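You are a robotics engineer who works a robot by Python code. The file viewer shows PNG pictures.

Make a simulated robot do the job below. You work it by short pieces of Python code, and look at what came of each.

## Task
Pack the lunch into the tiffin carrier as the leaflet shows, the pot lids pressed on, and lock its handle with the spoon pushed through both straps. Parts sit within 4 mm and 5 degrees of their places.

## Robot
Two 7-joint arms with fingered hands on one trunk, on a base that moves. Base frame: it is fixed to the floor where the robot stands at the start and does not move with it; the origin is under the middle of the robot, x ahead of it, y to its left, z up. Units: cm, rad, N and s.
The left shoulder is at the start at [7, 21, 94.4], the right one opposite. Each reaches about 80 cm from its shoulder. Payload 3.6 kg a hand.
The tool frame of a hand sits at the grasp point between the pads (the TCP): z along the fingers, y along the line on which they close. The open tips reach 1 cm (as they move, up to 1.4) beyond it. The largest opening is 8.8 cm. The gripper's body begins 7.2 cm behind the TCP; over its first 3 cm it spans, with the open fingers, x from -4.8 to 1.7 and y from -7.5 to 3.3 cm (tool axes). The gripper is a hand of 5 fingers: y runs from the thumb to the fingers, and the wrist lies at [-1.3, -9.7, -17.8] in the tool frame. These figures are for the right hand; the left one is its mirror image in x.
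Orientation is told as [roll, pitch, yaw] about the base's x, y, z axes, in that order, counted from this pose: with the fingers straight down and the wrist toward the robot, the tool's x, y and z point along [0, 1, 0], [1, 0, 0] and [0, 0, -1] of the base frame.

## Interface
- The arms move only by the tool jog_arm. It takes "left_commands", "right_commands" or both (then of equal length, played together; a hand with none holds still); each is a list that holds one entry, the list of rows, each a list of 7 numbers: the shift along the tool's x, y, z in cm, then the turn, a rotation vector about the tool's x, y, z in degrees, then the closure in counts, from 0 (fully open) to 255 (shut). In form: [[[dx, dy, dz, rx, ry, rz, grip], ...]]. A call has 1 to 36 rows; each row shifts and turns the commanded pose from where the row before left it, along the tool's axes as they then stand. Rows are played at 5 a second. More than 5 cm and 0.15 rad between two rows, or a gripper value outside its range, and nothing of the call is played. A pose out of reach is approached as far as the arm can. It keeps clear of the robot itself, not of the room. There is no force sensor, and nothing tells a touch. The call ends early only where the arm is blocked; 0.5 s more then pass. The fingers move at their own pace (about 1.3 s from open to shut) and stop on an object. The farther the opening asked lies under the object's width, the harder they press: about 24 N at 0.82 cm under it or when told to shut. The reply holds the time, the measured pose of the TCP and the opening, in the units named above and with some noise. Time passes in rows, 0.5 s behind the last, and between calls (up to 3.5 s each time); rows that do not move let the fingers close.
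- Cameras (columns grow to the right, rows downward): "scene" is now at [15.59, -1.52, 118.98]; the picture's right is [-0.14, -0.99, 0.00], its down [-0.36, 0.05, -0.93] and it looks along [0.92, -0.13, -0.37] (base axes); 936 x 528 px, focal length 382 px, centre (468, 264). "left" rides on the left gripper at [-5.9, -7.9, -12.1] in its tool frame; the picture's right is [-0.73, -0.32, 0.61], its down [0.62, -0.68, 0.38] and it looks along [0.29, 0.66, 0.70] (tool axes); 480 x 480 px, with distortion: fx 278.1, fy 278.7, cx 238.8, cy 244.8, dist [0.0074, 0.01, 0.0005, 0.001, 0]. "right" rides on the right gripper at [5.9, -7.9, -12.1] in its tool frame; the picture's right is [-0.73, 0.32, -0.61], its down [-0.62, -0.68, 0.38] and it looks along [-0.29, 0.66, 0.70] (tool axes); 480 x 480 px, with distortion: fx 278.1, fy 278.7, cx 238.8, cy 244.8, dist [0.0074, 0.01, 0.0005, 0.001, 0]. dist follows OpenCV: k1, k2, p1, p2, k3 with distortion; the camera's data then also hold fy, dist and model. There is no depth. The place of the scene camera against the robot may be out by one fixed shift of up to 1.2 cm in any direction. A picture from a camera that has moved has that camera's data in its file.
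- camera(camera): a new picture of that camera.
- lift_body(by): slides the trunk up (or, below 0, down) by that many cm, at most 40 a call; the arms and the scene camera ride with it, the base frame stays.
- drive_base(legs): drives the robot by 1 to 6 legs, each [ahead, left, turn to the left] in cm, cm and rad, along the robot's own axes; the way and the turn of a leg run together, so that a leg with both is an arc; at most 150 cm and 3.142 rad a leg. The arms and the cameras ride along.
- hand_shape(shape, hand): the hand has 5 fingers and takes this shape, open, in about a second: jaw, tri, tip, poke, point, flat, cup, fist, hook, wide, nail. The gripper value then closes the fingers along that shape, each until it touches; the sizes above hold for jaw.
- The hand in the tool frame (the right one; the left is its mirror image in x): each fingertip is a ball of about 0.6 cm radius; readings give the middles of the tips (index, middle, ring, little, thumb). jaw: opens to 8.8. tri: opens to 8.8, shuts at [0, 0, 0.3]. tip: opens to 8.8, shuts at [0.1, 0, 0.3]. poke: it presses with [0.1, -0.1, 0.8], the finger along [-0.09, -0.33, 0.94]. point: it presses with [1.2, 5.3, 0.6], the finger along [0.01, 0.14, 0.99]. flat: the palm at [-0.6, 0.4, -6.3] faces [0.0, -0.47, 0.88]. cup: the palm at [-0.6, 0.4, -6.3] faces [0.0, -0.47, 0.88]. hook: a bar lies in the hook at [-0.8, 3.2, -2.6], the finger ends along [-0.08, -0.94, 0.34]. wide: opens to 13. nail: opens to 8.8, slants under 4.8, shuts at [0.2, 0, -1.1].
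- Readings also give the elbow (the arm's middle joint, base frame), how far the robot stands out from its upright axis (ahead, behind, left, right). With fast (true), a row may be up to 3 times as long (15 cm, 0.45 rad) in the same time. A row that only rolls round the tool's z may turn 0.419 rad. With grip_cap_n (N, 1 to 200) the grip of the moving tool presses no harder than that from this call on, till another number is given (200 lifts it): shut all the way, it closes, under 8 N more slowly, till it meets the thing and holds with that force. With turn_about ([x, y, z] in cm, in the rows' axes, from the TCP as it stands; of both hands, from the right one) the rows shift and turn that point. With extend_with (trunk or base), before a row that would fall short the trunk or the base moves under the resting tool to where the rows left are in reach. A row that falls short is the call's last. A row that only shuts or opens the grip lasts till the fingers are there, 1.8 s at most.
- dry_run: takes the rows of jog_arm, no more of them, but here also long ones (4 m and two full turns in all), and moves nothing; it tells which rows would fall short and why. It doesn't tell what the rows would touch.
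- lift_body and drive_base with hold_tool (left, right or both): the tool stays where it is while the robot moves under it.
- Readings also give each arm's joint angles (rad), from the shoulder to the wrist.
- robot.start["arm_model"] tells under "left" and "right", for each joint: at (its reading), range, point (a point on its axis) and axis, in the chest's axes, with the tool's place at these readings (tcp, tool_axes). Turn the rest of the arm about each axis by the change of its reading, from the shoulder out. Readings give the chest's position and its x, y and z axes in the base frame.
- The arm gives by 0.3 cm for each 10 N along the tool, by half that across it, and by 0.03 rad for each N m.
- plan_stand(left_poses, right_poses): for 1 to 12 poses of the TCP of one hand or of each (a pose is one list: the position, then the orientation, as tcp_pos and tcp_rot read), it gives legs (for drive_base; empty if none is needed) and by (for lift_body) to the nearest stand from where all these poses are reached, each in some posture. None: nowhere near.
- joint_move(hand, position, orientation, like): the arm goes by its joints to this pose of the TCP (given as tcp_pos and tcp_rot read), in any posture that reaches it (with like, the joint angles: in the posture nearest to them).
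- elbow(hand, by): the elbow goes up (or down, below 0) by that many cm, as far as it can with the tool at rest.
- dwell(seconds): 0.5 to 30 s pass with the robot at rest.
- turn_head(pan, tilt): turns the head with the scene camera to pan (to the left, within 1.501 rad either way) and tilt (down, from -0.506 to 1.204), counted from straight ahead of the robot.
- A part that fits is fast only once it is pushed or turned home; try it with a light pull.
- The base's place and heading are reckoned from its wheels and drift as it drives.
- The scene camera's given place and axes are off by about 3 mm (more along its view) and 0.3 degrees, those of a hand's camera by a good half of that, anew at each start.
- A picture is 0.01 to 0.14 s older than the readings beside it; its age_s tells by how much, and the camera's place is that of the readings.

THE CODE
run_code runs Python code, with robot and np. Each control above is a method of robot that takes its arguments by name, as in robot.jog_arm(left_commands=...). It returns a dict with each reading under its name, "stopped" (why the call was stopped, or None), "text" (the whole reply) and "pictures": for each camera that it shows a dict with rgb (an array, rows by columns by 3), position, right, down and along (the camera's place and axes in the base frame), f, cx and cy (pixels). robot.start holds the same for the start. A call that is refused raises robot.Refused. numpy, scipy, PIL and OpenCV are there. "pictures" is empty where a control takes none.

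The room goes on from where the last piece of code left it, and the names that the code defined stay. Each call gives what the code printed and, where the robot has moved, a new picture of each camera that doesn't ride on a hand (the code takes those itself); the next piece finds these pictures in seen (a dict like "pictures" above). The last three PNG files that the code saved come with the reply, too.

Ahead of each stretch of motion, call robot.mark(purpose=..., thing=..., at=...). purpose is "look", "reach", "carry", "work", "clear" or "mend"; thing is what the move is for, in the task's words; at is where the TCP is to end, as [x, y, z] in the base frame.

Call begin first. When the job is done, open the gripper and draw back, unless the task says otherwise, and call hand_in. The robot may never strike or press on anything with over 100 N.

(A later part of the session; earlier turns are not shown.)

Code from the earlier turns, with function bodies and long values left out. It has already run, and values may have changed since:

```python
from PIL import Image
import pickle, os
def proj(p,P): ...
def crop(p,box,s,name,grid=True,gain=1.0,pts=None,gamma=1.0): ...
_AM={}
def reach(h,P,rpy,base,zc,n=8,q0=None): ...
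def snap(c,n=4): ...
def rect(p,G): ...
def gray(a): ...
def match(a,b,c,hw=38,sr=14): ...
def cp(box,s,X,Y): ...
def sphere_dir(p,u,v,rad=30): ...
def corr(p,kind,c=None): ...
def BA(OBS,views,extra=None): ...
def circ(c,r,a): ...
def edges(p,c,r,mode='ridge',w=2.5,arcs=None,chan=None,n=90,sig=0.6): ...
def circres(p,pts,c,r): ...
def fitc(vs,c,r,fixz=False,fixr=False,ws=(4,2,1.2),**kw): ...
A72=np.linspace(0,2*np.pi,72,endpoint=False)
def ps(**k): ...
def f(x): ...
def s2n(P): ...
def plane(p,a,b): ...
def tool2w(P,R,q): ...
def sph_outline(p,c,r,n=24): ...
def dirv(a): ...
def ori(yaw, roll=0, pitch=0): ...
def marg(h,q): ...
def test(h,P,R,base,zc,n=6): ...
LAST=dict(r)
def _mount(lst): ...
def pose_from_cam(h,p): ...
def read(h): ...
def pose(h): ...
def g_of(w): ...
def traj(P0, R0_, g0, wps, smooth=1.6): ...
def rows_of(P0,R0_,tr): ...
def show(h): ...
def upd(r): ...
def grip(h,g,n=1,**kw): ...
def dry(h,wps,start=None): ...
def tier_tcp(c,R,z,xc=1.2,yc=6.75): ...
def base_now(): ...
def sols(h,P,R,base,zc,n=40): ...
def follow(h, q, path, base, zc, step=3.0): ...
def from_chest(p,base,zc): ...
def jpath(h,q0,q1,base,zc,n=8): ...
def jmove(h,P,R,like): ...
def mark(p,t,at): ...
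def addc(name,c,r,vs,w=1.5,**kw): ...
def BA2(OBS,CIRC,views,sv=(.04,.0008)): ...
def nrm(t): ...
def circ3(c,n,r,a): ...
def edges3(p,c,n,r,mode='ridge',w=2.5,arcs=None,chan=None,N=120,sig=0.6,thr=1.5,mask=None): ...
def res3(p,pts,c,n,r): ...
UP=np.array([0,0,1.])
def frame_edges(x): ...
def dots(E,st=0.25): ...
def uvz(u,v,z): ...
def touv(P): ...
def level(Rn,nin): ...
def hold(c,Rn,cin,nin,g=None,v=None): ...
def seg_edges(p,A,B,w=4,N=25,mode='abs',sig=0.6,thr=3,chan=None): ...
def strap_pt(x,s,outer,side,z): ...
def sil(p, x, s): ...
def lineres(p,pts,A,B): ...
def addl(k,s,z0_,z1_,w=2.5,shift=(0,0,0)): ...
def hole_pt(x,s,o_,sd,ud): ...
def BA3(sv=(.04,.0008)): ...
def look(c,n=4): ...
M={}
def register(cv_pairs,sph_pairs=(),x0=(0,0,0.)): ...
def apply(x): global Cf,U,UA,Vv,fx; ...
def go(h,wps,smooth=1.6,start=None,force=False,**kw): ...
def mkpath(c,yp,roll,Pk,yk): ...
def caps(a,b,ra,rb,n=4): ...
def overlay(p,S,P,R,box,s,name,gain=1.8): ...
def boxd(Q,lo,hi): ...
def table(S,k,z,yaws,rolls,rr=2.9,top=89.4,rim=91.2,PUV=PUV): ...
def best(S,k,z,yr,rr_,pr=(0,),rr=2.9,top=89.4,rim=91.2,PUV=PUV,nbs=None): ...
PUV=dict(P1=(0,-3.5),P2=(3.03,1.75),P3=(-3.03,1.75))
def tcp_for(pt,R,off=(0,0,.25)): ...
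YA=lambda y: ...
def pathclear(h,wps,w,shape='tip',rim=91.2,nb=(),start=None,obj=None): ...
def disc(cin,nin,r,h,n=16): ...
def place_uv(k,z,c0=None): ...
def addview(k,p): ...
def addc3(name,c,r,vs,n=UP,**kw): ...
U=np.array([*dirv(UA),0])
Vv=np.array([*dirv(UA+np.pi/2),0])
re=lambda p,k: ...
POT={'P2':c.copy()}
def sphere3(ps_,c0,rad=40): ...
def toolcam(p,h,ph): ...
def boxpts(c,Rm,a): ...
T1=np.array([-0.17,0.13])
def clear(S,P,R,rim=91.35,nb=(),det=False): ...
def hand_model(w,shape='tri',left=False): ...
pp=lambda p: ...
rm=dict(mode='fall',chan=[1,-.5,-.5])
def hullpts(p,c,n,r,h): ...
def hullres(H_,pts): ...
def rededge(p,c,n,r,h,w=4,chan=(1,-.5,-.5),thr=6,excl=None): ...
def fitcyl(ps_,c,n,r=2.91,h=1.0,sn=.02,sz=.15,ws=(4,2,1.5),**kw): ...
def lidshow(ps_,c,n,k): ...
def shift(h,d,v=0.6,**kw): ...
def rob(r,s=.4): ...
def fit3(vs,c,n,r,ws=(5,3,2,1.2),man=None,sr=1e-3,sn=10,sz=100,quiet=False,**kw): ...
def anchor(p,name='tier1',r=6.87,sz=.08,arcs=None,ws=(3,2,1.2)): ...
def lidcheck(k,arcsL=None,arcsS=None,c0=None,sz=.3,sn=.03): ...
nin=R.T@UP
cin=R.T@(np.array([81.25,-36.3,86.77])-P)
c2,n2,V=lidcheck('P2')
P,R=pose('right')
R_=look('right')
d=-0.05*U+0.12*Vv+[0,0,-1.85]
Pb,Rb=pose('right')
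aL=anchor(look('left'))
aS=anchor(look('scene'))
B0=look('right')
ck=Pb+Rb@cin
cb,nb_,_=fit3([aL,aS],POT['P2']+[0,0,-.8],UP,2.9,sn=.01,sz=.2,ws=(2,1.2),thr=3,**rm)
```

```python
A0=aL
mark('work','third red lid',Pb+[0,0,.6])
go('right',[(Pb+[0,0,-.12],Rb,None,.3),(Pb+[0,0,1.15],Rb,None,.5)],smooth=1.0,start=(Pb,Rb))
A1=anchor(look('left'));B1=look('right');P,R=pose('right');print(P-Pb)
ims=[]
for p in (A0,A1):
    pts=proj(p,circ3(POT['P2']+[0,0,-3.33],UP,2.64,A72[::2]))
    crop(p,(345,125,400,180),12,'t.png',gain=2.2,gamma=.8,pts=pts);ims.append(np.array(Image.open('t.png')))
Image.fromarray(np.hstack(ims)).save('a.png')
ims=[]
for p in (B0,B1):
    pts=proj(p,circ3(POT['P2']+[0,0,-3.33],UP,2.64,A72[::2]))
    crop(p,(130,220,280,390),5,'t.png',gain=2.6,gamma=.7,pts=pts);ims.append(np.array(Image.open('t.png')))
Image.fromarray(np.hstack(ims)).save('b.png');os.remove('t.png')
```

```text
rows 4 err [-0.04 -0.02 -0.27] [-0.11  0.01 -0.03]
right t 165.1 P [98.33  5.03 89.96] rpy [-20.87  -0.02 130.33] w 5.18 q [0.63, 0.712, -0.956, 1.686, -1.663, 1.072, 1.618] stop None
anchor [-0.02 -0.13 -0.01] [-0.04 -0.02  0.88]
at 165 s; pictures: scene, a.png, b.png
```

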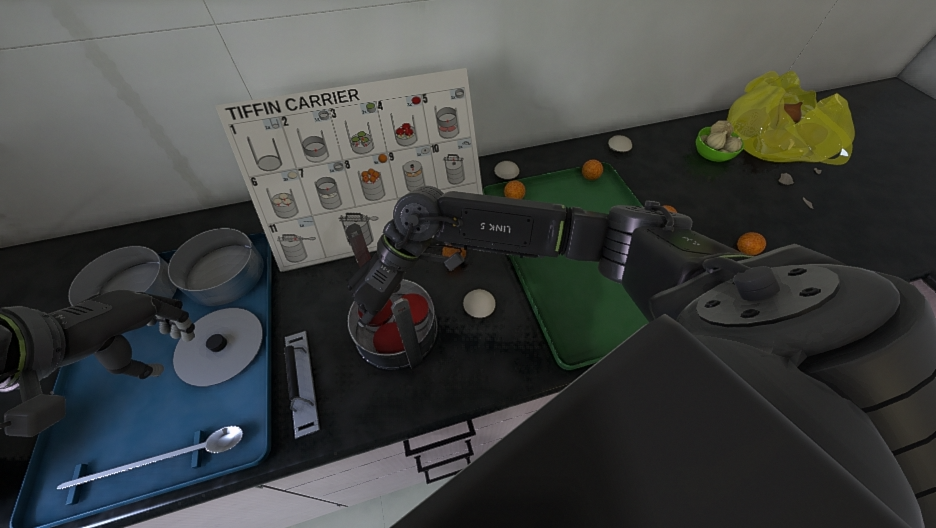

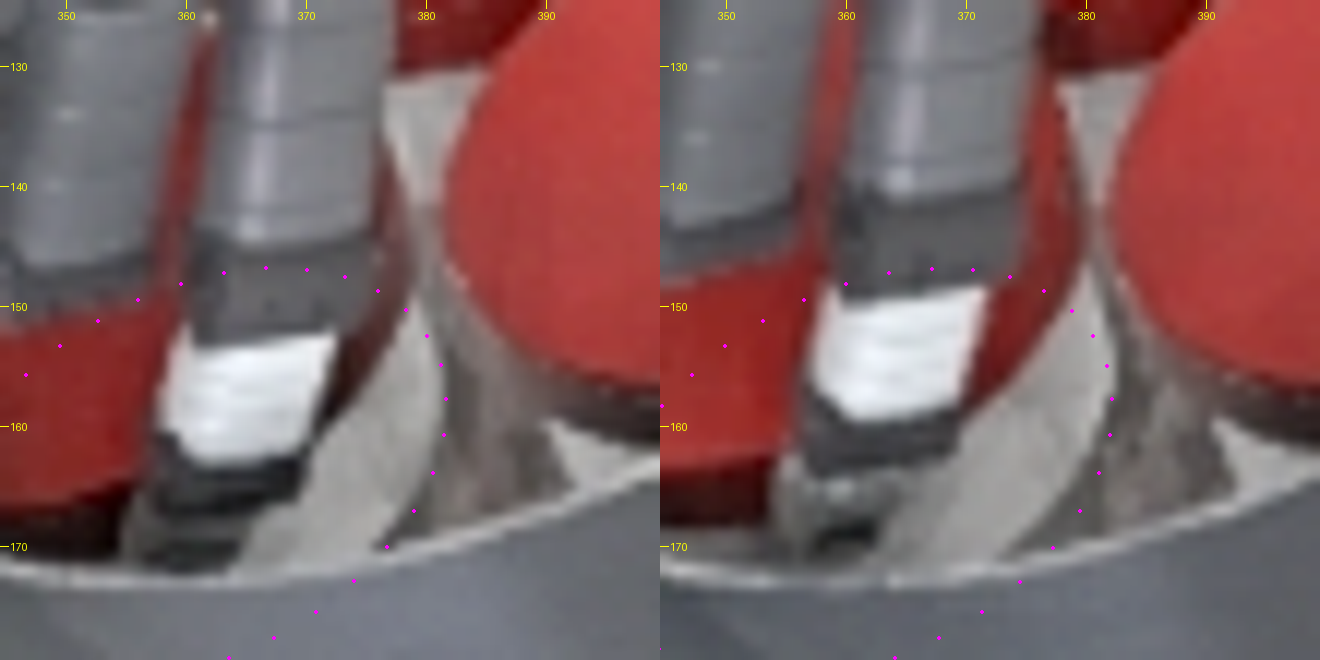

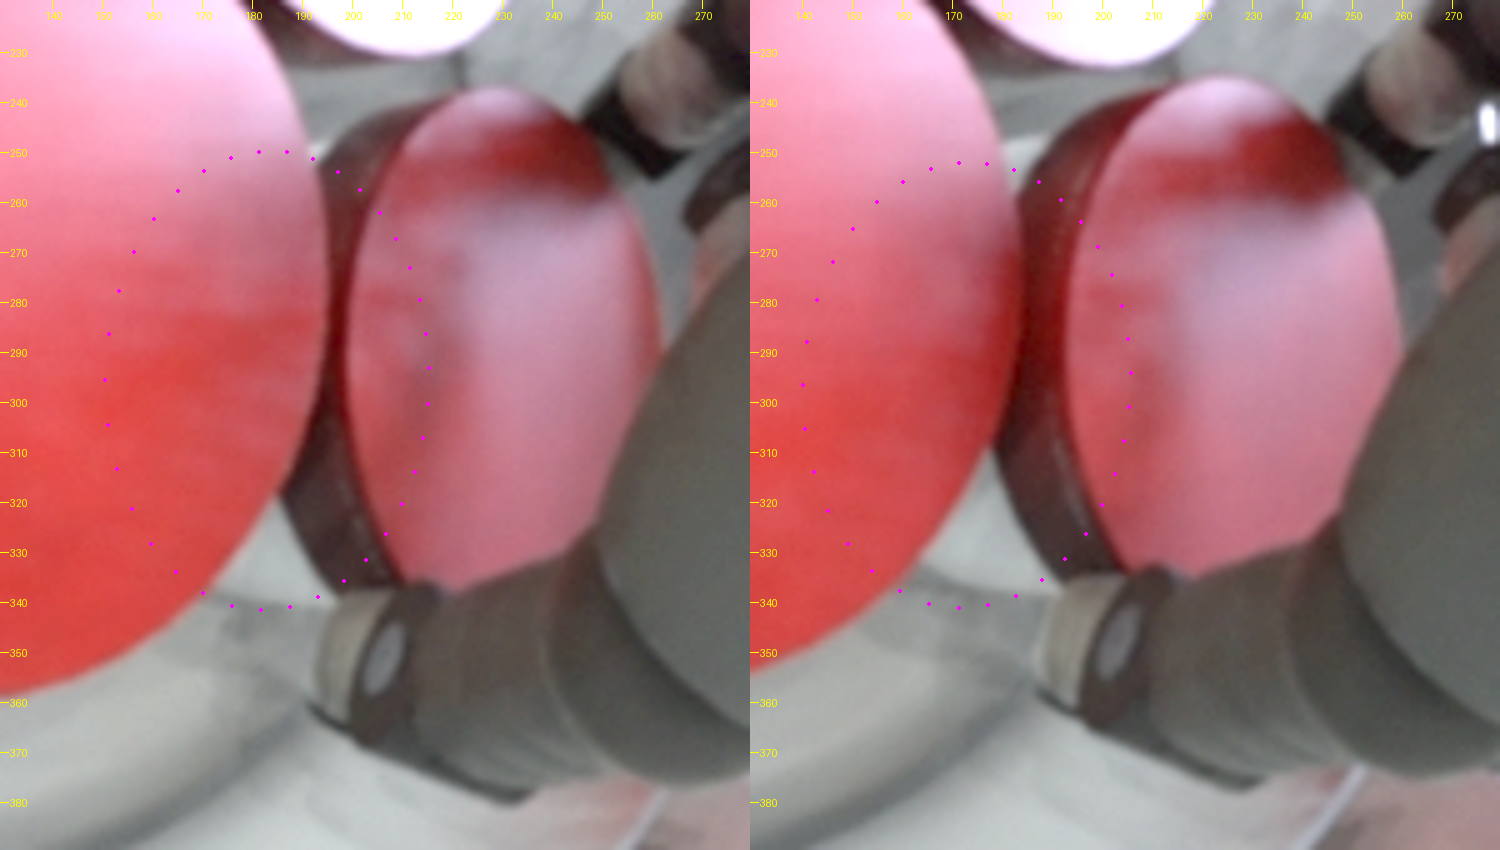

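```python
Pdn=P+[0,0,-.68]
mark('work','third red lid',Pdn)
go('right',[(Pdn,R,None,.5)],smooth=1.0,start=(P,R))
mark('clear','third red lid',Pdn+[0,0,4])
grip('right',g_of(6.2))
Rw=ori(YA(95),-10);W1=np.array([96.,-15.,97.])
out2=[(Pdn+[0,0,3],R,None,1.5),(Pdn+[0,0,4.5]-.6*U,R,None,2),(uvz(1,-3,95.5),R,None,3),(W1,Rw,g_of(7.2),4)]
nb=[(*touv(POT['P3'])[:2],2.91,90.05),(*touv(POT['P1'])[:2],2.91,90.05)]
pathclear('right',out2,6.4,'tip',91.34,nb)
go('right',out2)
L_=look('left');S_=look('scene');R_=look('right')
aL=anchor(L_);aS=anchor(S_);print()
pts=[]
for k in ('P1','P2','P3'):
    cc,nn,_=fit3([aL,aS],POT[k]+[0,0,.2],UP,2.9,sn=.03,sz=.3,ws=(3,2,1.2),thr=3,**rm);print(touv(cc)-[*T1,0],PUV[k]);POT[k]=np.array([*cc[:2],89.8]);pts.append(proj(aL,circ3(cc,nn,2.91,A72[::2])))
crop(L_,(300,40,480,210),5,'b.png',gain=1.5,pts=np.vstack(pts))
crop(R_,(0,0,480,480),2,'c.png',gain=1.3)
crop(robot.start['pictures']['scene'],(0,0,936,528),1.6,'a.png',gain=1.5)
```

```text
rows 3 err [-0.02 -0.1  -0.02] [-0.04 -0.02 -0.08]
right t 166.1 P [98.31  4.93 89.26] rpy [-20.86   0.03 130.25] w 4.96 q [0.621, 0.707, -0.96, 1.67, -1.663, 1.063, 1.602] stop None
w 6.44 [[0.04, 3.73, 0.4], [-0.73, -0.46, -3.99], [-2.12, -0.51, -4.8], [-3.12, -0.6, -5.33], [0.1, -3.72, 0.29]] None
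clear [0.5 0.6 0.9 2.  2.7 3.2 3.9 4.  5.1 7.3 8.2] {'wall': (0.54, [0.0, -4.1, -1.5]), 'near': (5.87, [0.4, 1.8, -6.8]), 'far': (1.24, [-3.4, -3.0, -9.5]), 'nb0': (1.41, [0.5, 4.0, -1.9]), 'nb1': (1.43, [0.0, -4.1, -1.5])}
rows 11 err [-0.12 -0.16  0.13] [ 0.3  -0.6   0.05]
right t 170.4 P [ 95.88 -15.16  97.13] rpy [-10.67  -0.1  108.21] w 7.26 q [0.38, 1.4, -0.731, 2.0, -1.264, 0.93, 1.749] stop None
anchor [ 0.13 -0.05  0.03] anchor [0.04 0.02 0.01] 
c [96.26 -0.79 90.1 ] tilt [ 0.   -0.82] r 2.900 med 0.11 [120, 73]
[ 0.   -3.49 90.1 ] (0, -3.5)
c [98.04  4.8  90.02] tilt [0.51 0.04] r 2.900 med 0.10 [117, 111]
[ 3.01  1.55 90.02] (3.03, 1.75)
c [92.06  3.59 89.98] tilt [ 1.35 -0.28] r 2.900 med 0.14 [97, 62]
[-3.09  1.73 89.98] (-3.03, 1.75)
at 170 s; pictures: scene, b.png, c.png, a.png
```

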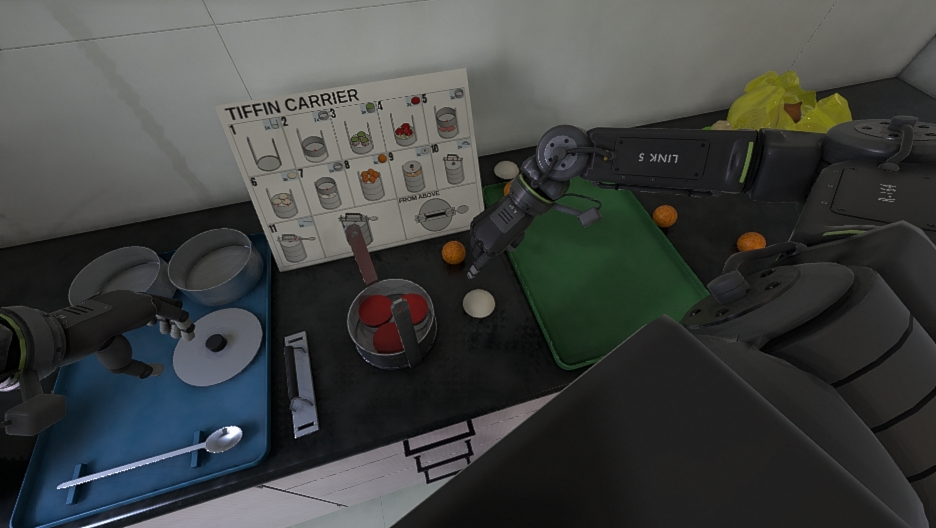

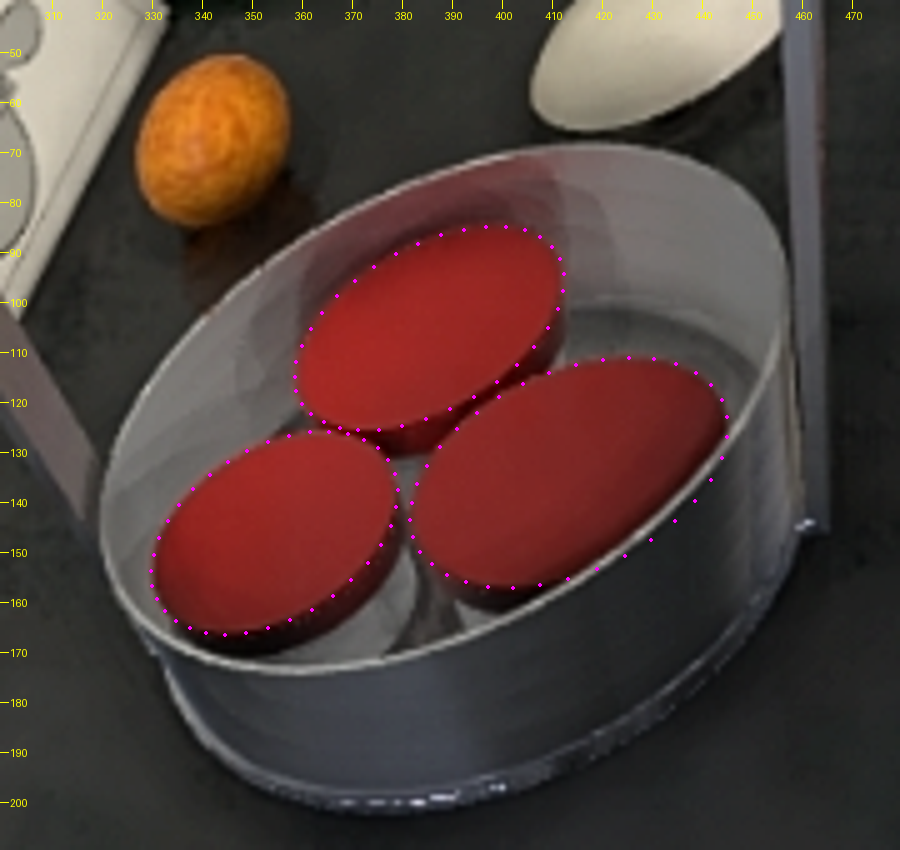

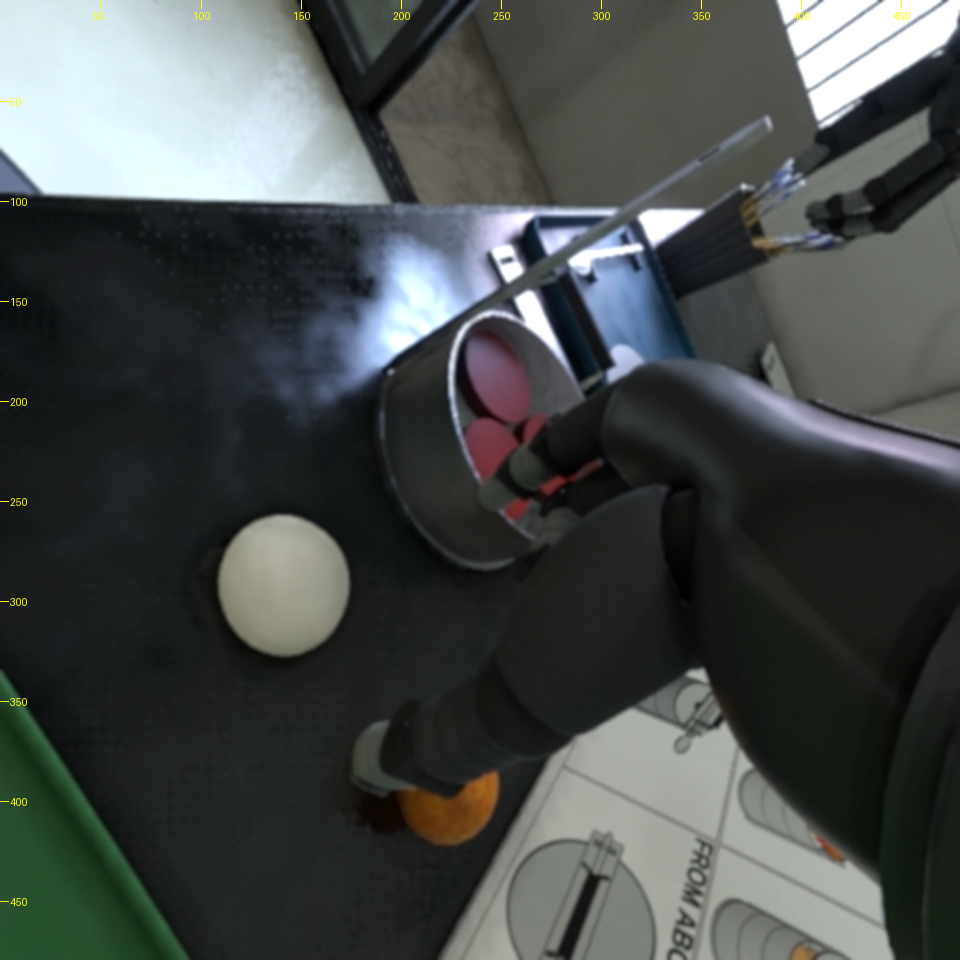

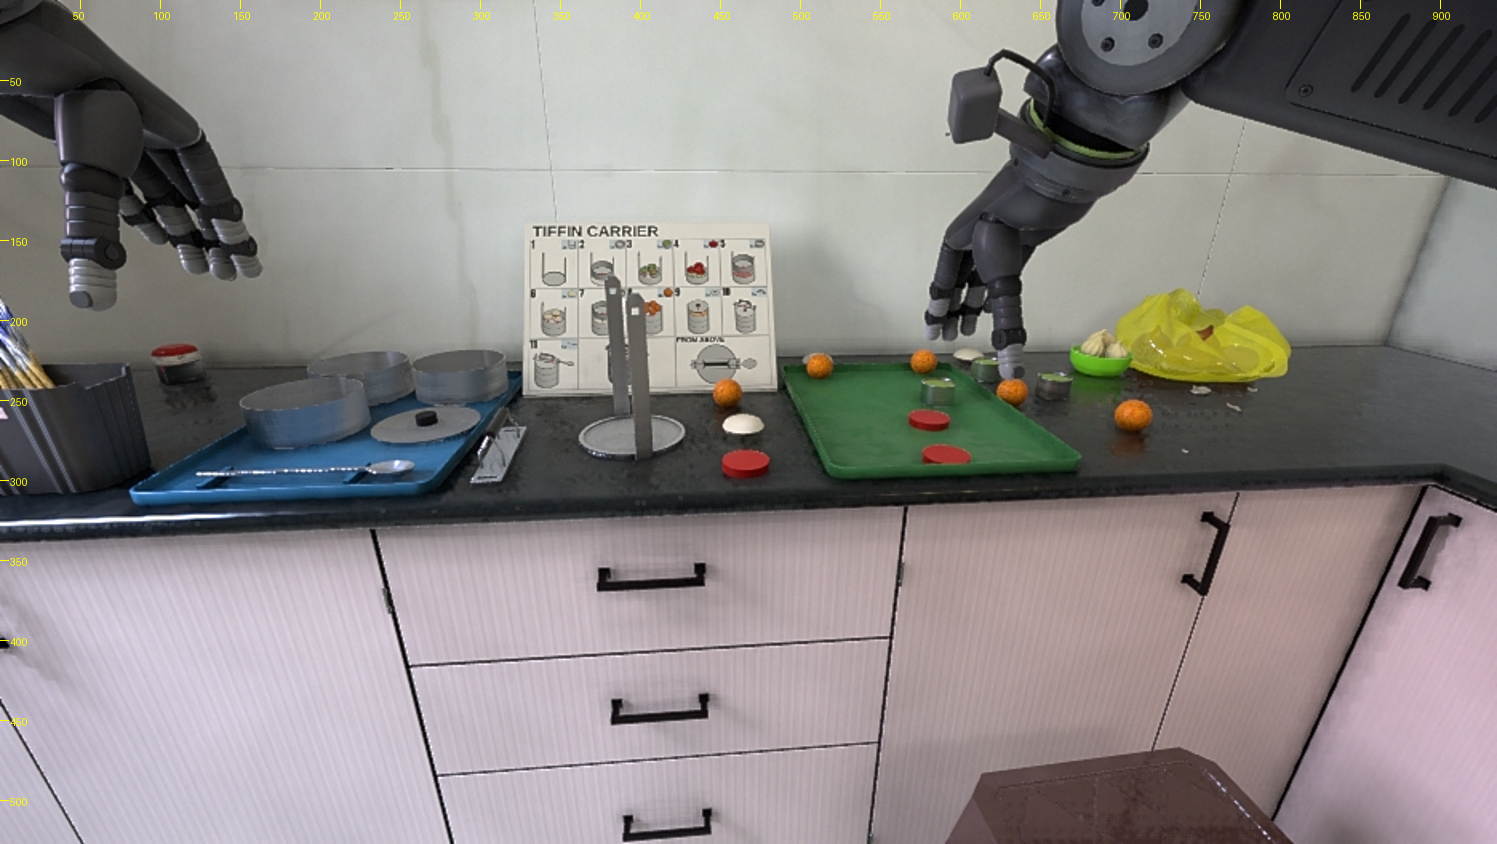

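```python
print(base_now(),LAST['robot x, y, heading'],LAST['left_joint angles'],LAST['left_elbow'],LAST['trunk travel left (down, up)'])
for h in ('left','right'):
    print(h,np.round(_AM[h]['pt'],1).tolist(),np.round(_AM[h]['rng'],2).tolist())
b=base_now()[0]
for name in ('t3','t2'):
  for hd in (0.268,0.1,-0.1,-0.3):
    for zc in (108,114,120):
        row=[]
        for yaw in (-30,-15,0,15):
            R=ori(yaw);P=tier_tcp(M[name],R,88.6)
            row.append(round(float(reach('left',P,R,(b[0],b[1],hd),zc,n=4)[1]),1))
        print(name,hd,zc,row)
```

```text
((np.float64(51.27), np.float64(2.28), 0.268), np.float64(128.66)) [50.94, 2.42, 0.268] [1.047, 1.009, -1.129, 2.169, 1.204, -1.082, 0.227] [61.77, 52.43, 120.59] [-82.1, 11.9]
left [[6.8, 14.2, 0.0], [6.8, 21.0, 0.0], [9.1, 26.1, 7.3], [16.8, 36.1, 24.9], [24.5, 33.6, 30.3], [40.4, 24.0, 37.3], [43.7, 24.0, 32.9]] [[-1.15, 2.97], [-0.4, 2.57], [-2.57, 2.57], [0.03, 2.51], [-2.86, 2.86], [-1.41, 1.41], [-3.0, 3.0]]
right [[6.8, -14.2, 0.0], [6.8, -21.0, 0.0], [10.4, -27.1, 5.9], [21.0, -39.3, 20.4], [28.5, -35.4, 25.2], [42.3, -22.9, 31.8], [45.6, -22.9, 27.4]] [[-1.15, 2.97], [-0.4, 2.57], [-2.57, 2.57], [0.03, 2.51], [-2.86, 2.86], [-1.41, 1.41], [-3.0, 3.0]]
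t3 0.268 108 [0.0, 0.0, 4.2, 0.0]
t3 0.268 114 [0.0, 0.0, 0.0, 0.0]
t3 0.268 120 [0.0, 0.0, 0.0, 12.2]
t3 0.1 108 [0.0, 0.0, 0.0, 0.7]
t3 0.1 114 [0.0, 0.4, 0.0, 1.5]
t3 0.1 120 [0.0, 0.0, 0.0, 0.0]
t3 -0.1 108 [0.0, 0.0, 0.0, 0.0]
t3 -0.1 114 [0.0, 0.0, 0.0, 0.0]
t3 -0.1 120 [0.0, 0.0, 0.0, 0.1]
t3 -0.3 108 [0.0, 0.0, 0.0, 0.0]
t3 -0.3 114 [0.0, 0.0, 0.0, 0.0]
t3 -0.3 120 [0.0, 0.0, 0.0, 0.0]
t2 0.268 108 [0.1, 0.0, 0.0, 0.0]
t2 0.268 114 [0.4, 0.0, 0.0, 4.6]
t2 0.268 120 [1.5, 0.0, 0.0, 0.0]
t2 0.1 108 [0.7, 0.0, 0.0, 0.0]
t2 0.1 114 [0.0, 0.0, 0.0, 0.0]
t2 0.1 120 [0.0, 0.0, 0.0, 0.0]
t2 -0.1 108 [0.0, 0.0, 0.0, 0.0]
t2 -0.1 114 [0.0, 0.0, 0.0, 0.0]
t2 -0.1 120 [0.0, 0.0, 0.0, 0.0]
t2 -0.3 108 [0.0, 0.0, 0.0, 0.0]
t2 -0.3 114 [0.0, 0.0, 0.0, 0.0]
t2 -0.3 120 [0.0, 0.0, 0.0, 0.0]
at 170 s; pictures: none, as the robot has not moved
```

```python
b=base_now()[0];qL=np.array(LAST['left_joint angles']);PL,RL=pose('left');print(PL)
cinT=np.array([2.03,6.68,-1.58]);ninT=np.array([0.01,0.12,-0.99]);ninT/=np.linalg.norm(ninT)
C1=M['tier1'].copy()
for dzc in (9,12,15):
  zc=128.7-dzc
  for yaw in (-10,0,10):
    R=ori(yaw);Pp=tier_tcp(M['t2'],R,88.6)
    path=[(PL-[0,0,dzc],RL),(Pp+[0,0,6],R),(Pp,R)]
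    a=follow('left',qL,path,b,zc)
    path2=[(Pp,R),(Pp+[0,0,8],R),hold(C1+14*Vv+[0,0,7],ori(-58),cinT,ninT)[:2],hold(C1+[0,0,6.6],ori(-58),cinT,ninT)[:2],hold(C1+[0,0,5.3],ori(-58),cinT,ninT)[:2],hold(C1+[0,0,11],ori(-58),cinT,ninT)[:2]]
    c=follow('left',a[2],path2,b,zc)
    print(dzc,yaw,a[:2],c[:2],np.round(c[2],2))
qR=np.array(LAST['right_joint angles']);PR,RR=pose('right')
print(follow('right',qR,[(PR,RR),(PR+[0,0,12],RR)],b,128.7))
```

```text
[ 90.92  26.93 105.87]
9 -10 (np.float64(0.02), np.float64(0.35)) (np.float64(0.01), np.float64(0.27)) [ 1.15  0.52 -1.25  2.15  1.11 -1.11  0.27]
9 0 (np.float64(0.01), np.float64(0.34)) (np.float64(0.0), np.float64(0.27)) [ 1.15  0.52 -1.25  2.15  1.11 -1.11  0.27]
9 10 (np.float64(0.01), np.float64(0.34)) (np.float64(0.0), np.float64(0.27)) [ 1.16  0.52 -1.26  2.15  1.12 -1.1   0.28]
12 -10 (np.float64(0.01), np.float64(0.34)) (np.float64(0.01), np.float64(0.25)) [ 1.24  0.52 -1.24  2.15  1.19 -1.13  0.3 ]
12 0 (np.float64(0.01), np.float64(0.34)) (np.float64(0.0), np.float64(0.25)) [ 1.24  0.52 -1.24  2.15  1.19 -1.12  0.3 ]
12 10 (np.float64(0.01), np.float64(0.31)) (np.float64(0.0), np.float64(0.25)) [ 1.25  0.52 -1.26  2.15  1.19 -1.11  0.31]
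15 -10 (np.float64(0.01), np.float64(0.32)) (np.float64(0.01), np.float64(0.24)) [ 1.34  0.52 -1.24  2.15  1.27 -1.13  0.33]
15 0 (np.float64(0.01), np.float64(0.31)) (np.float64(0.0), np.float64(0.24)) [ 1.34  0.52 -1.24  2.15  1.27 -1.13  0.33]
15 10 (np.float64(0.01), np.float64(0.27)) (np.float64(0.0), np.float64(0.24)) [ 1.35  0.52 -1.25  2.15  1.28 -1.12  0.33]
(np.float64(0.0), np.float64(0.28), array([ 0.55,  1.51, -0.59,  2.1 , -1.11,  1.13,  1.9 ]))
at 170 s; pictures: none, as the robot has not moved
```

```python
mark('reach','second tier',PL-[0,0,11])
upd(robot.lift_body(by=-11,hold_tool='right'));print(LAST['stopped'],LAST['chest position'],pose('left')[0],pose('right')[0])
upd(robot.turn_head(pan=-0.15,tilt=0.85))
S_=look('scene');L_=look('left')
c,n,r_=fit3([S_],M['t2'],UP,6.87,sn=1e-4,sz=.02);print(c-M['t2'])
c_,n,r_=fit3([S_],M['t3'],UP,6.87,sn=1e-4,sz=.02);print(c_-M['t3'])
aS=anchor(S_)
crop(S_,(150,150,620,450),3,'a.png',gain=1.5,pts=np.vstack([proj(S_,circ3(x,UP,6.87,A72)) for x in (c,c_,M['tier1'])]))
crop(L_,(0,0,480,480),2,'b.png',gain=1.3)
```

```text
None [51.23, 2.28, 117.63] [90.99 26.87 94.94] [ 95.97 -15.16  97.14]
c [118.67  45.98  91.18] tilt [0. 0.] r 6.870 med 0.19 [117]
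[-0.03  0.01 -0.  ]
c [117.82  30.64  91.16] tilt [0. 0.] r 6.870 med 0.18 [119]
[-0.03  0.03 -0.  ]
anchor [0.04 0.02 0.  ]
at 174 s; pictures: scene, a.png, b.png
```

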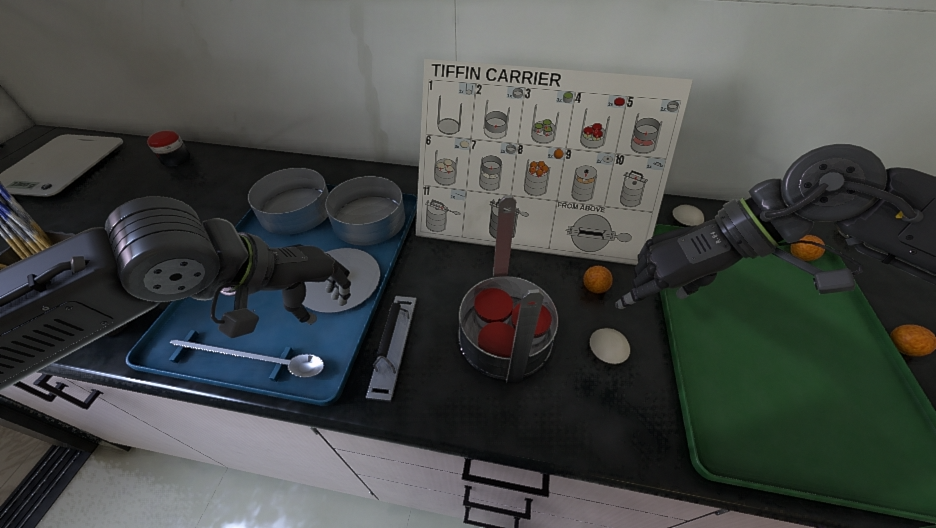

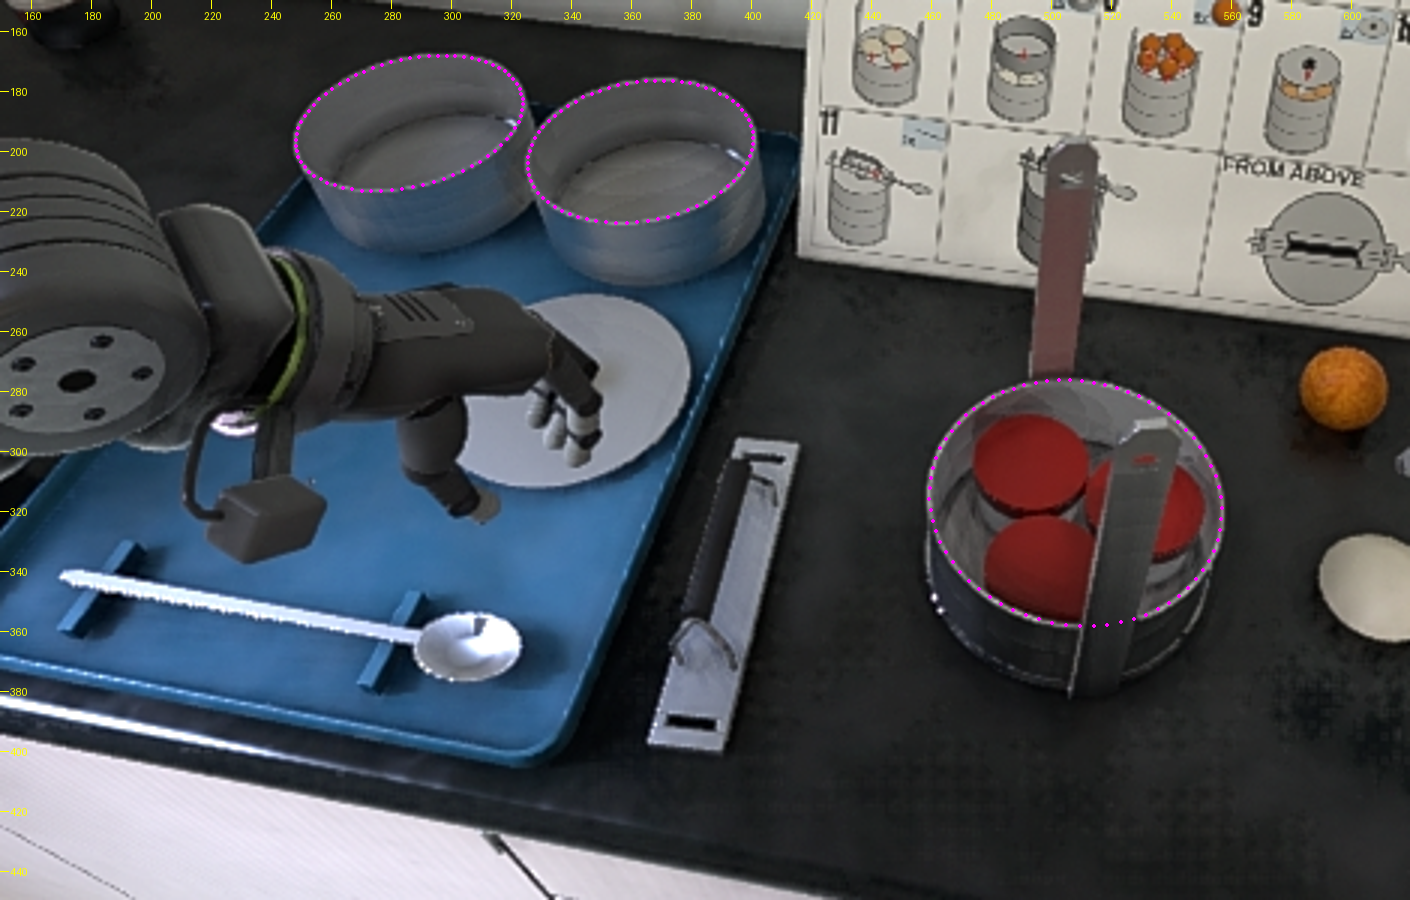

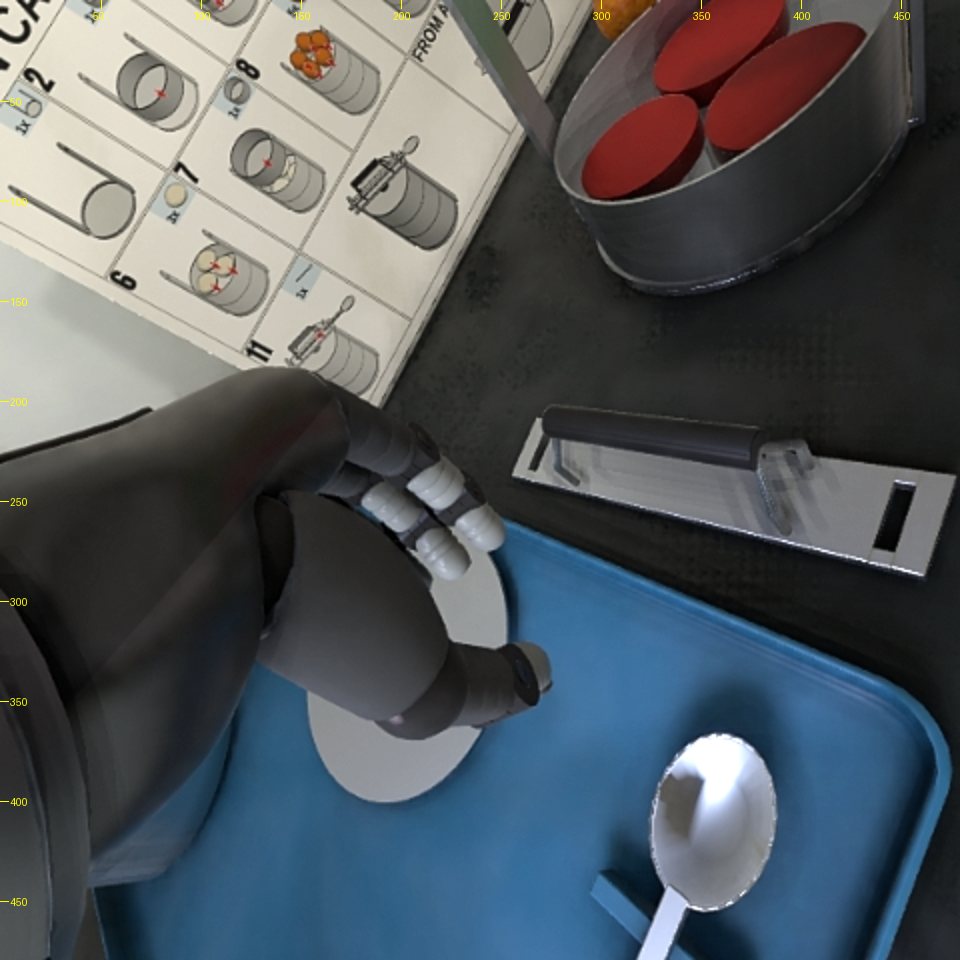

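```python
KEEP={'S1':S_,'L1':L_}
R=ori(-5);Pp=tier_tcp(M['t2'],R,88.62)
mark('reach','second tier',Pp)
go('left',[(Pp+[-4,-2,7],R,g_of(3.4),4),(Pp+[0,0,4.8],R,None,2.5)])
L_=look('left');S_=look('scene');KEEP['L2']=L_;KEEP['S2']=S_
c,n,r_=fit3([L_],M['t2'],UP,6.87,sn=1e-4,sz=.05);print(c-M['t2'])
crop(L_,(0,0,480,480),2,'b.png',gain=1.3,pts=proj(L_,circ3(c,UP,6.87,A72)))
print(LAST['left_fingertips'])
```

```text
rows 10 err [-0.11 -0.08 -0.11] [-0.06  0.28 -0.08]
left t 176.4 P [111.76  45.29  93.31] rpy [-0.08  0.27 -5.08] w 3.32 q [1.223, 0.595, -1.058, 0.997, 1.199, -1.021, -0.061] stop None
c [118.66  45.99  91.18] tilt [0. 0.] r 6.870 med 0.01 [64]
[-0.04  0.02  0.  ]
[[-0.49, 2.25, 0.38], [0.93, 2.3, 0.34], [2.33, 2.3, 0.01], [3.61, 2.43, -1.05], [0.0, -2.3, 0.15]]
at 176 s; pictures: scene, b.png
```

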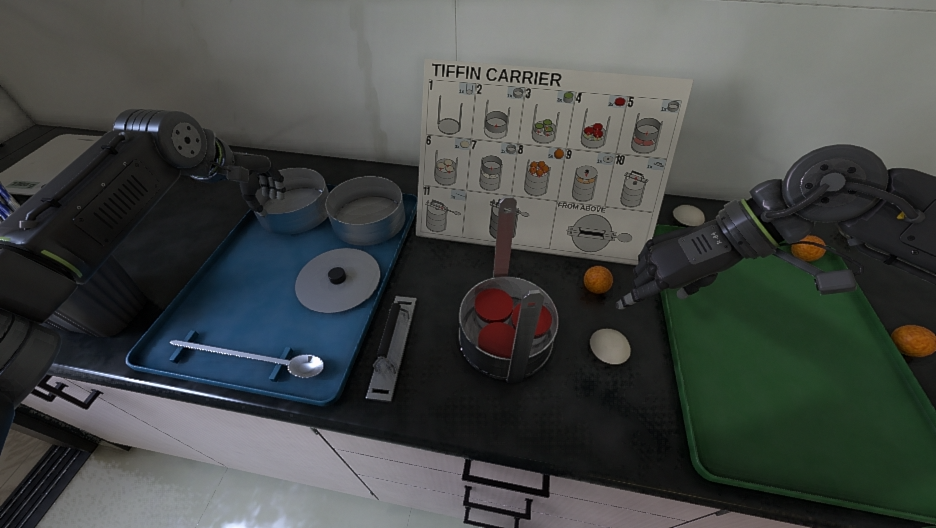

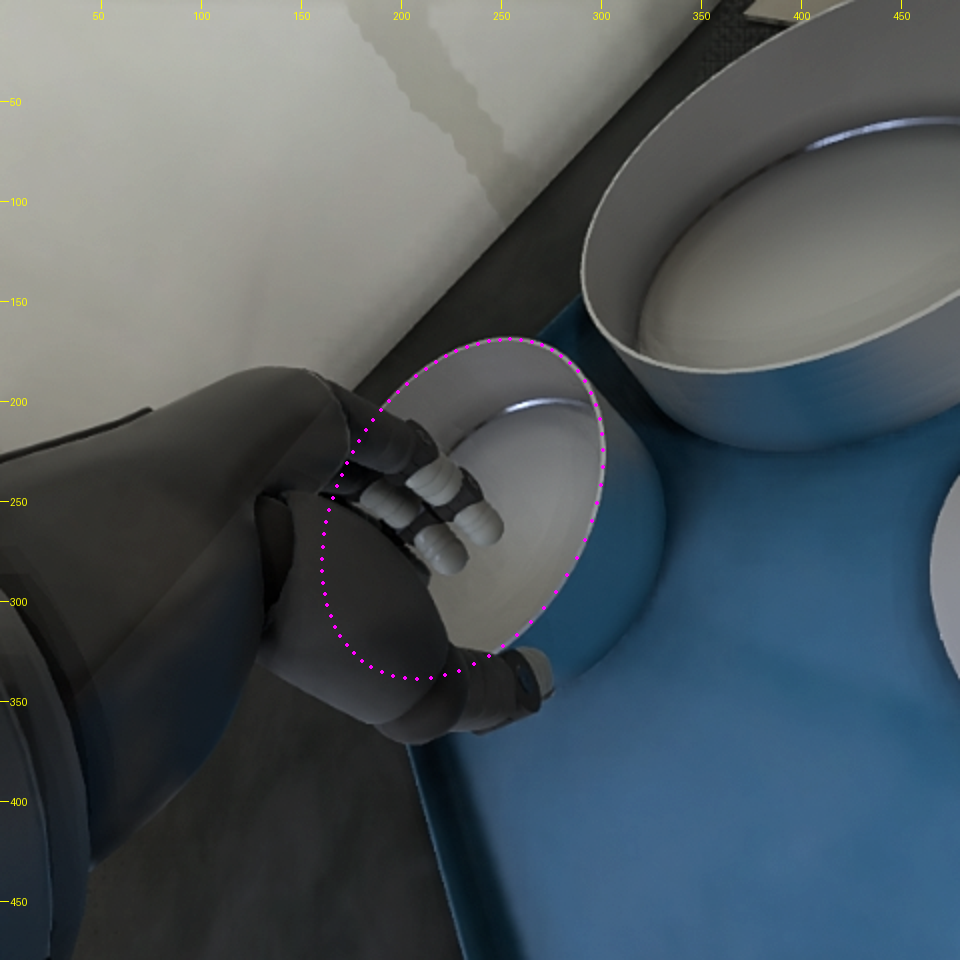

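```python
go('left',[(Pp,R,None,1.6)])
grip('left',255,grip_cap_n=200)
P,R=pose('left')
mark('carry','second tier',P+[-1.5,0,8.5])
go('left',[(P+[0,0.1,2],R,None,1),(P+[-1.5,0,8.5],R,None,2.5)])
P,R=pose('left');L_=look('left');S_=look('scene')
c0=P+R@cinT;n0=R@ninT
c,n,r_=fit3([L_,S_],c0,n0,6.87,ws=(8,5,3,2,1.2));print(R.T@(c-P),R.T@n)
crop(L_,(0,0,480,480),2,'b.png',gain=1.3,pts=proj(L_,circ3(c,n,6.87,A72)))
crop(S_,(150,90,420,290),4,'a.png',gain=1.5,pts=proj(S_,circ3(c,n,6.87,A72)))
```

```text
rows 5 err [0.04 0.19 0.15] [ 0.02 -0.23 -0.16]
left t 177.9 P [111.92  45.55  88.77] rpy [ 0.04 -0.23 -5.16] w 3.32 q [1.175, 0.571, -1.101, 0.923, 1.222, -0.908, -0.105] stop None
w 0.02 [[-0.62, 0.21, 0.4], [0.78, 0.1, 0.19], [2.27, 0.11, 0.04], [3.46, 0.34, -0.97], [-0.15, -0.66, 0.18]] None
rows 7 err [ 0.27 -0.08 -0.  ] [ 0.01 -0.04  0.22]
left t 181.7 P [110.69  45.46  97.24] rpy [ 0.07 -0.23 -5.04] w 0.02 q [1.269, 0.665, -1.065, 1.119, 1.213, -1.091, 0.003] stop None
c [117.44  47.21  98.41] tilt [11.06  0.45] r 6.870 med 0.24 [61, 54]
[ 2.34  6.58 -1.14] [ 0.03  0.19 -0.98]
at 182 s; pictures: scene, b.png, a.png
```

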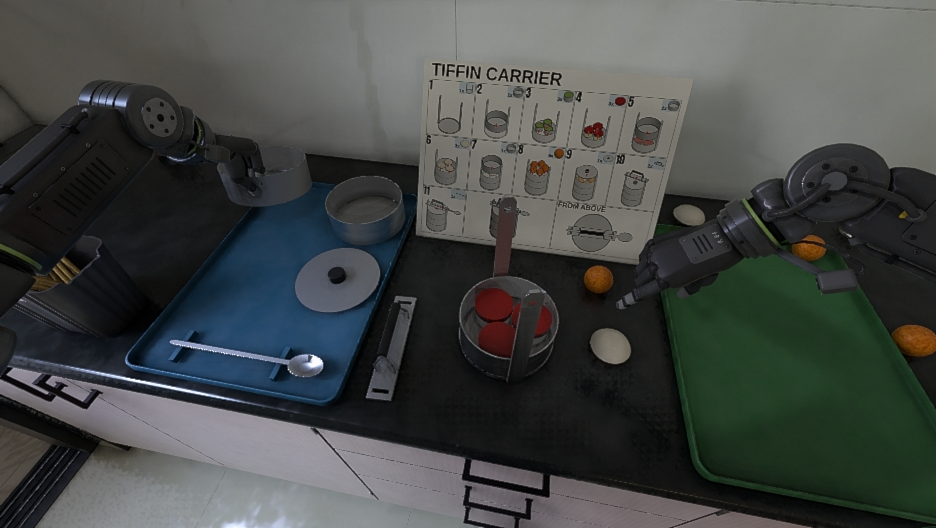

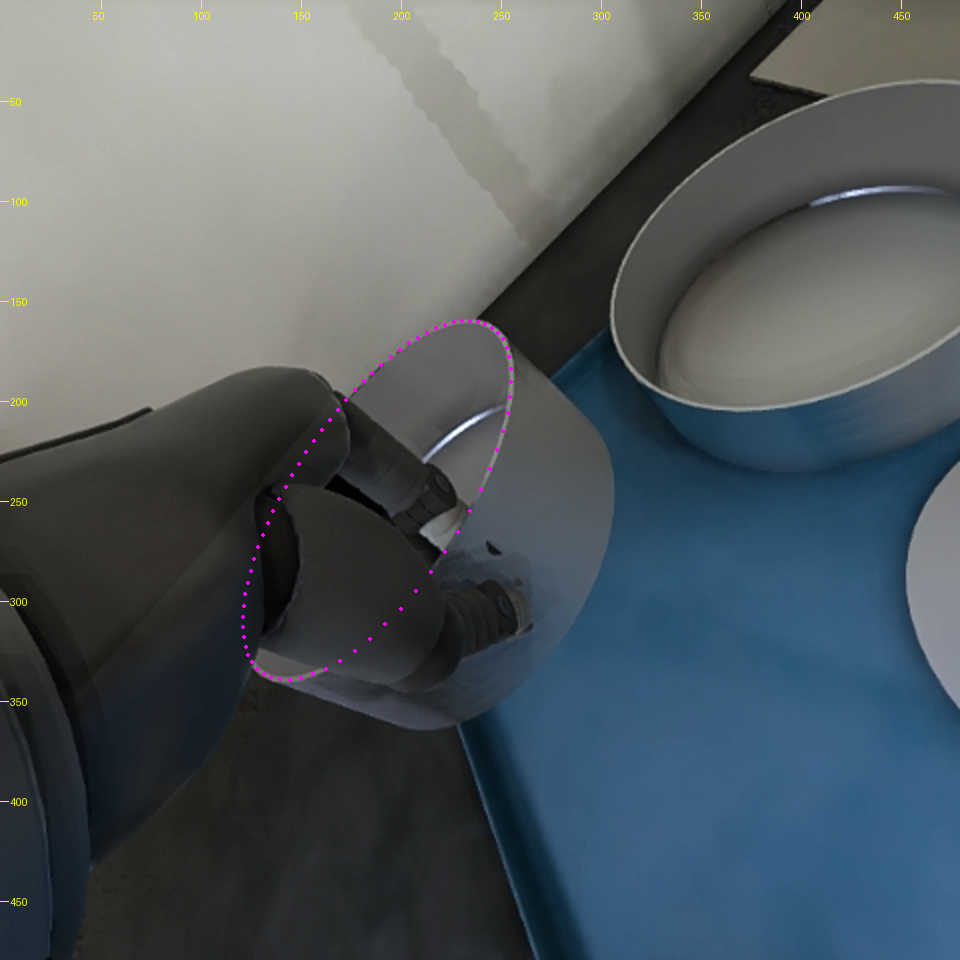

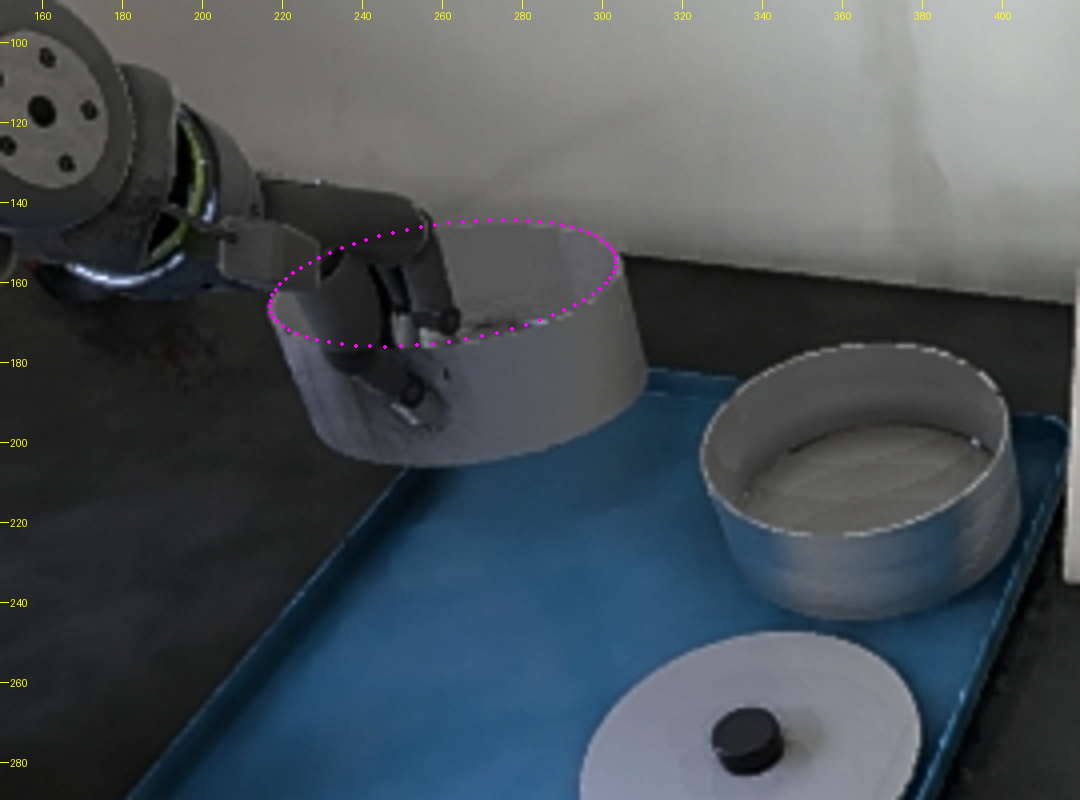

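```python
cin=R.T@(c-P);nin=R.T@n
Rn=ori(-58);C=np.array([*M['tier1'][:2],98.0])
w=[hold((110,42,99),ori(-18),cin,nin,None,3),hold(C+16*Vv+[0,0,.4],Rn,cin,nin,None,3.5),hold(C+4.5*Vv,Rn,cin,nin,None,2.5)]
pathclear('left',w+[hold(C,Rn,cin,nin,None,1),hold(C-[0,0,1.4],Rn,cin,nin,None,1)],0.2,'jaw',91.34)
print(dry('left',w+[hold(C-[0,0,1.5],Rn,cin,nin)]))
mark('carry','second tier',w[-1][0])
go('left',w)
def tiercheck(ref='tier1',show_=True):
    P,R=pose('left');L_=look('left');S_=look('scene');R_=look('right')
    c,n,r_=fit3([L_,S_,R_],P+R@cin,R@nin,6.87,ws=(3,2,1.2));print('uv',touv(c),'in hand',R.T@(c-P),R.T@n)
    ims=[]
    for p in (L_,S_,R_):
        q=np.vstack([proj(p,circ3(c,n,6.87,A72)),proj(p,circ3(M[ref],UP,6.87,A72[::2]))])
        u0,v0=q.mean(0).astype(int);hw=int(max(np.ptp(q,axis=0))*.7)
        crop(p,(u0-hw,v0-hw,u0+hw,v0+hw),640/(2*hw)+1e-6,'t.png',gain=1.6,pts=q);ims.append(np.array(Image.open('t.png'))[:640,:640])
    os.remove('t.png');Image.fromarray(np.hstack(ims)).save('a.png');return c,n,(L_,S_,R_)
c,n,V=tiercheck()
```

```text
clear [33.4 33.4 32.7 30.8 28.  25.2 22.5 20.  17.8 15.8 14.1 12.2 10.1  8.   6.   4.6  3.9  3.6  3.5  3.1  2.7  2.2  1.8] {'wall': (1.84, [-0.0, -0.7, 0.2]), 'near': (2.61, [-0.9, 2.4, -3.9]), 'far': (8.27, [3.4, 1.8, -6.8])}
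every row is in reach
left fingertips at the last pose, as now bent (base frame): [[89.9, 6.0, 93.6], [90.9, 7.1, 93.7], [92.0, 8.0, 94.1], [93.0, 8.6, 95.1], [89.6, 7.0, 93.6]]
rows 17 err [-0.    0.1  -0.18] [ 0.31  0.04 -0.05]
left t 185.7 P [89.19 11.16 95.37] rpy [  1.64 -10.92 -58.23] w 0.02 q [0.981, 0.691, -1.168, 2.243, 1.079, -1.011, 0.138] stop None
c [94.51  7.03 97.75] tilt [-0.07  0.2 ] r 6.870 med 0.24 [62, 83, 42]
uv [-0.09  4.65 97.75] in hand [ 2.38  6.65 -1.07] [ 0.03  0.19 -0.98]
at 186 s; pictures: scene, a.png
```

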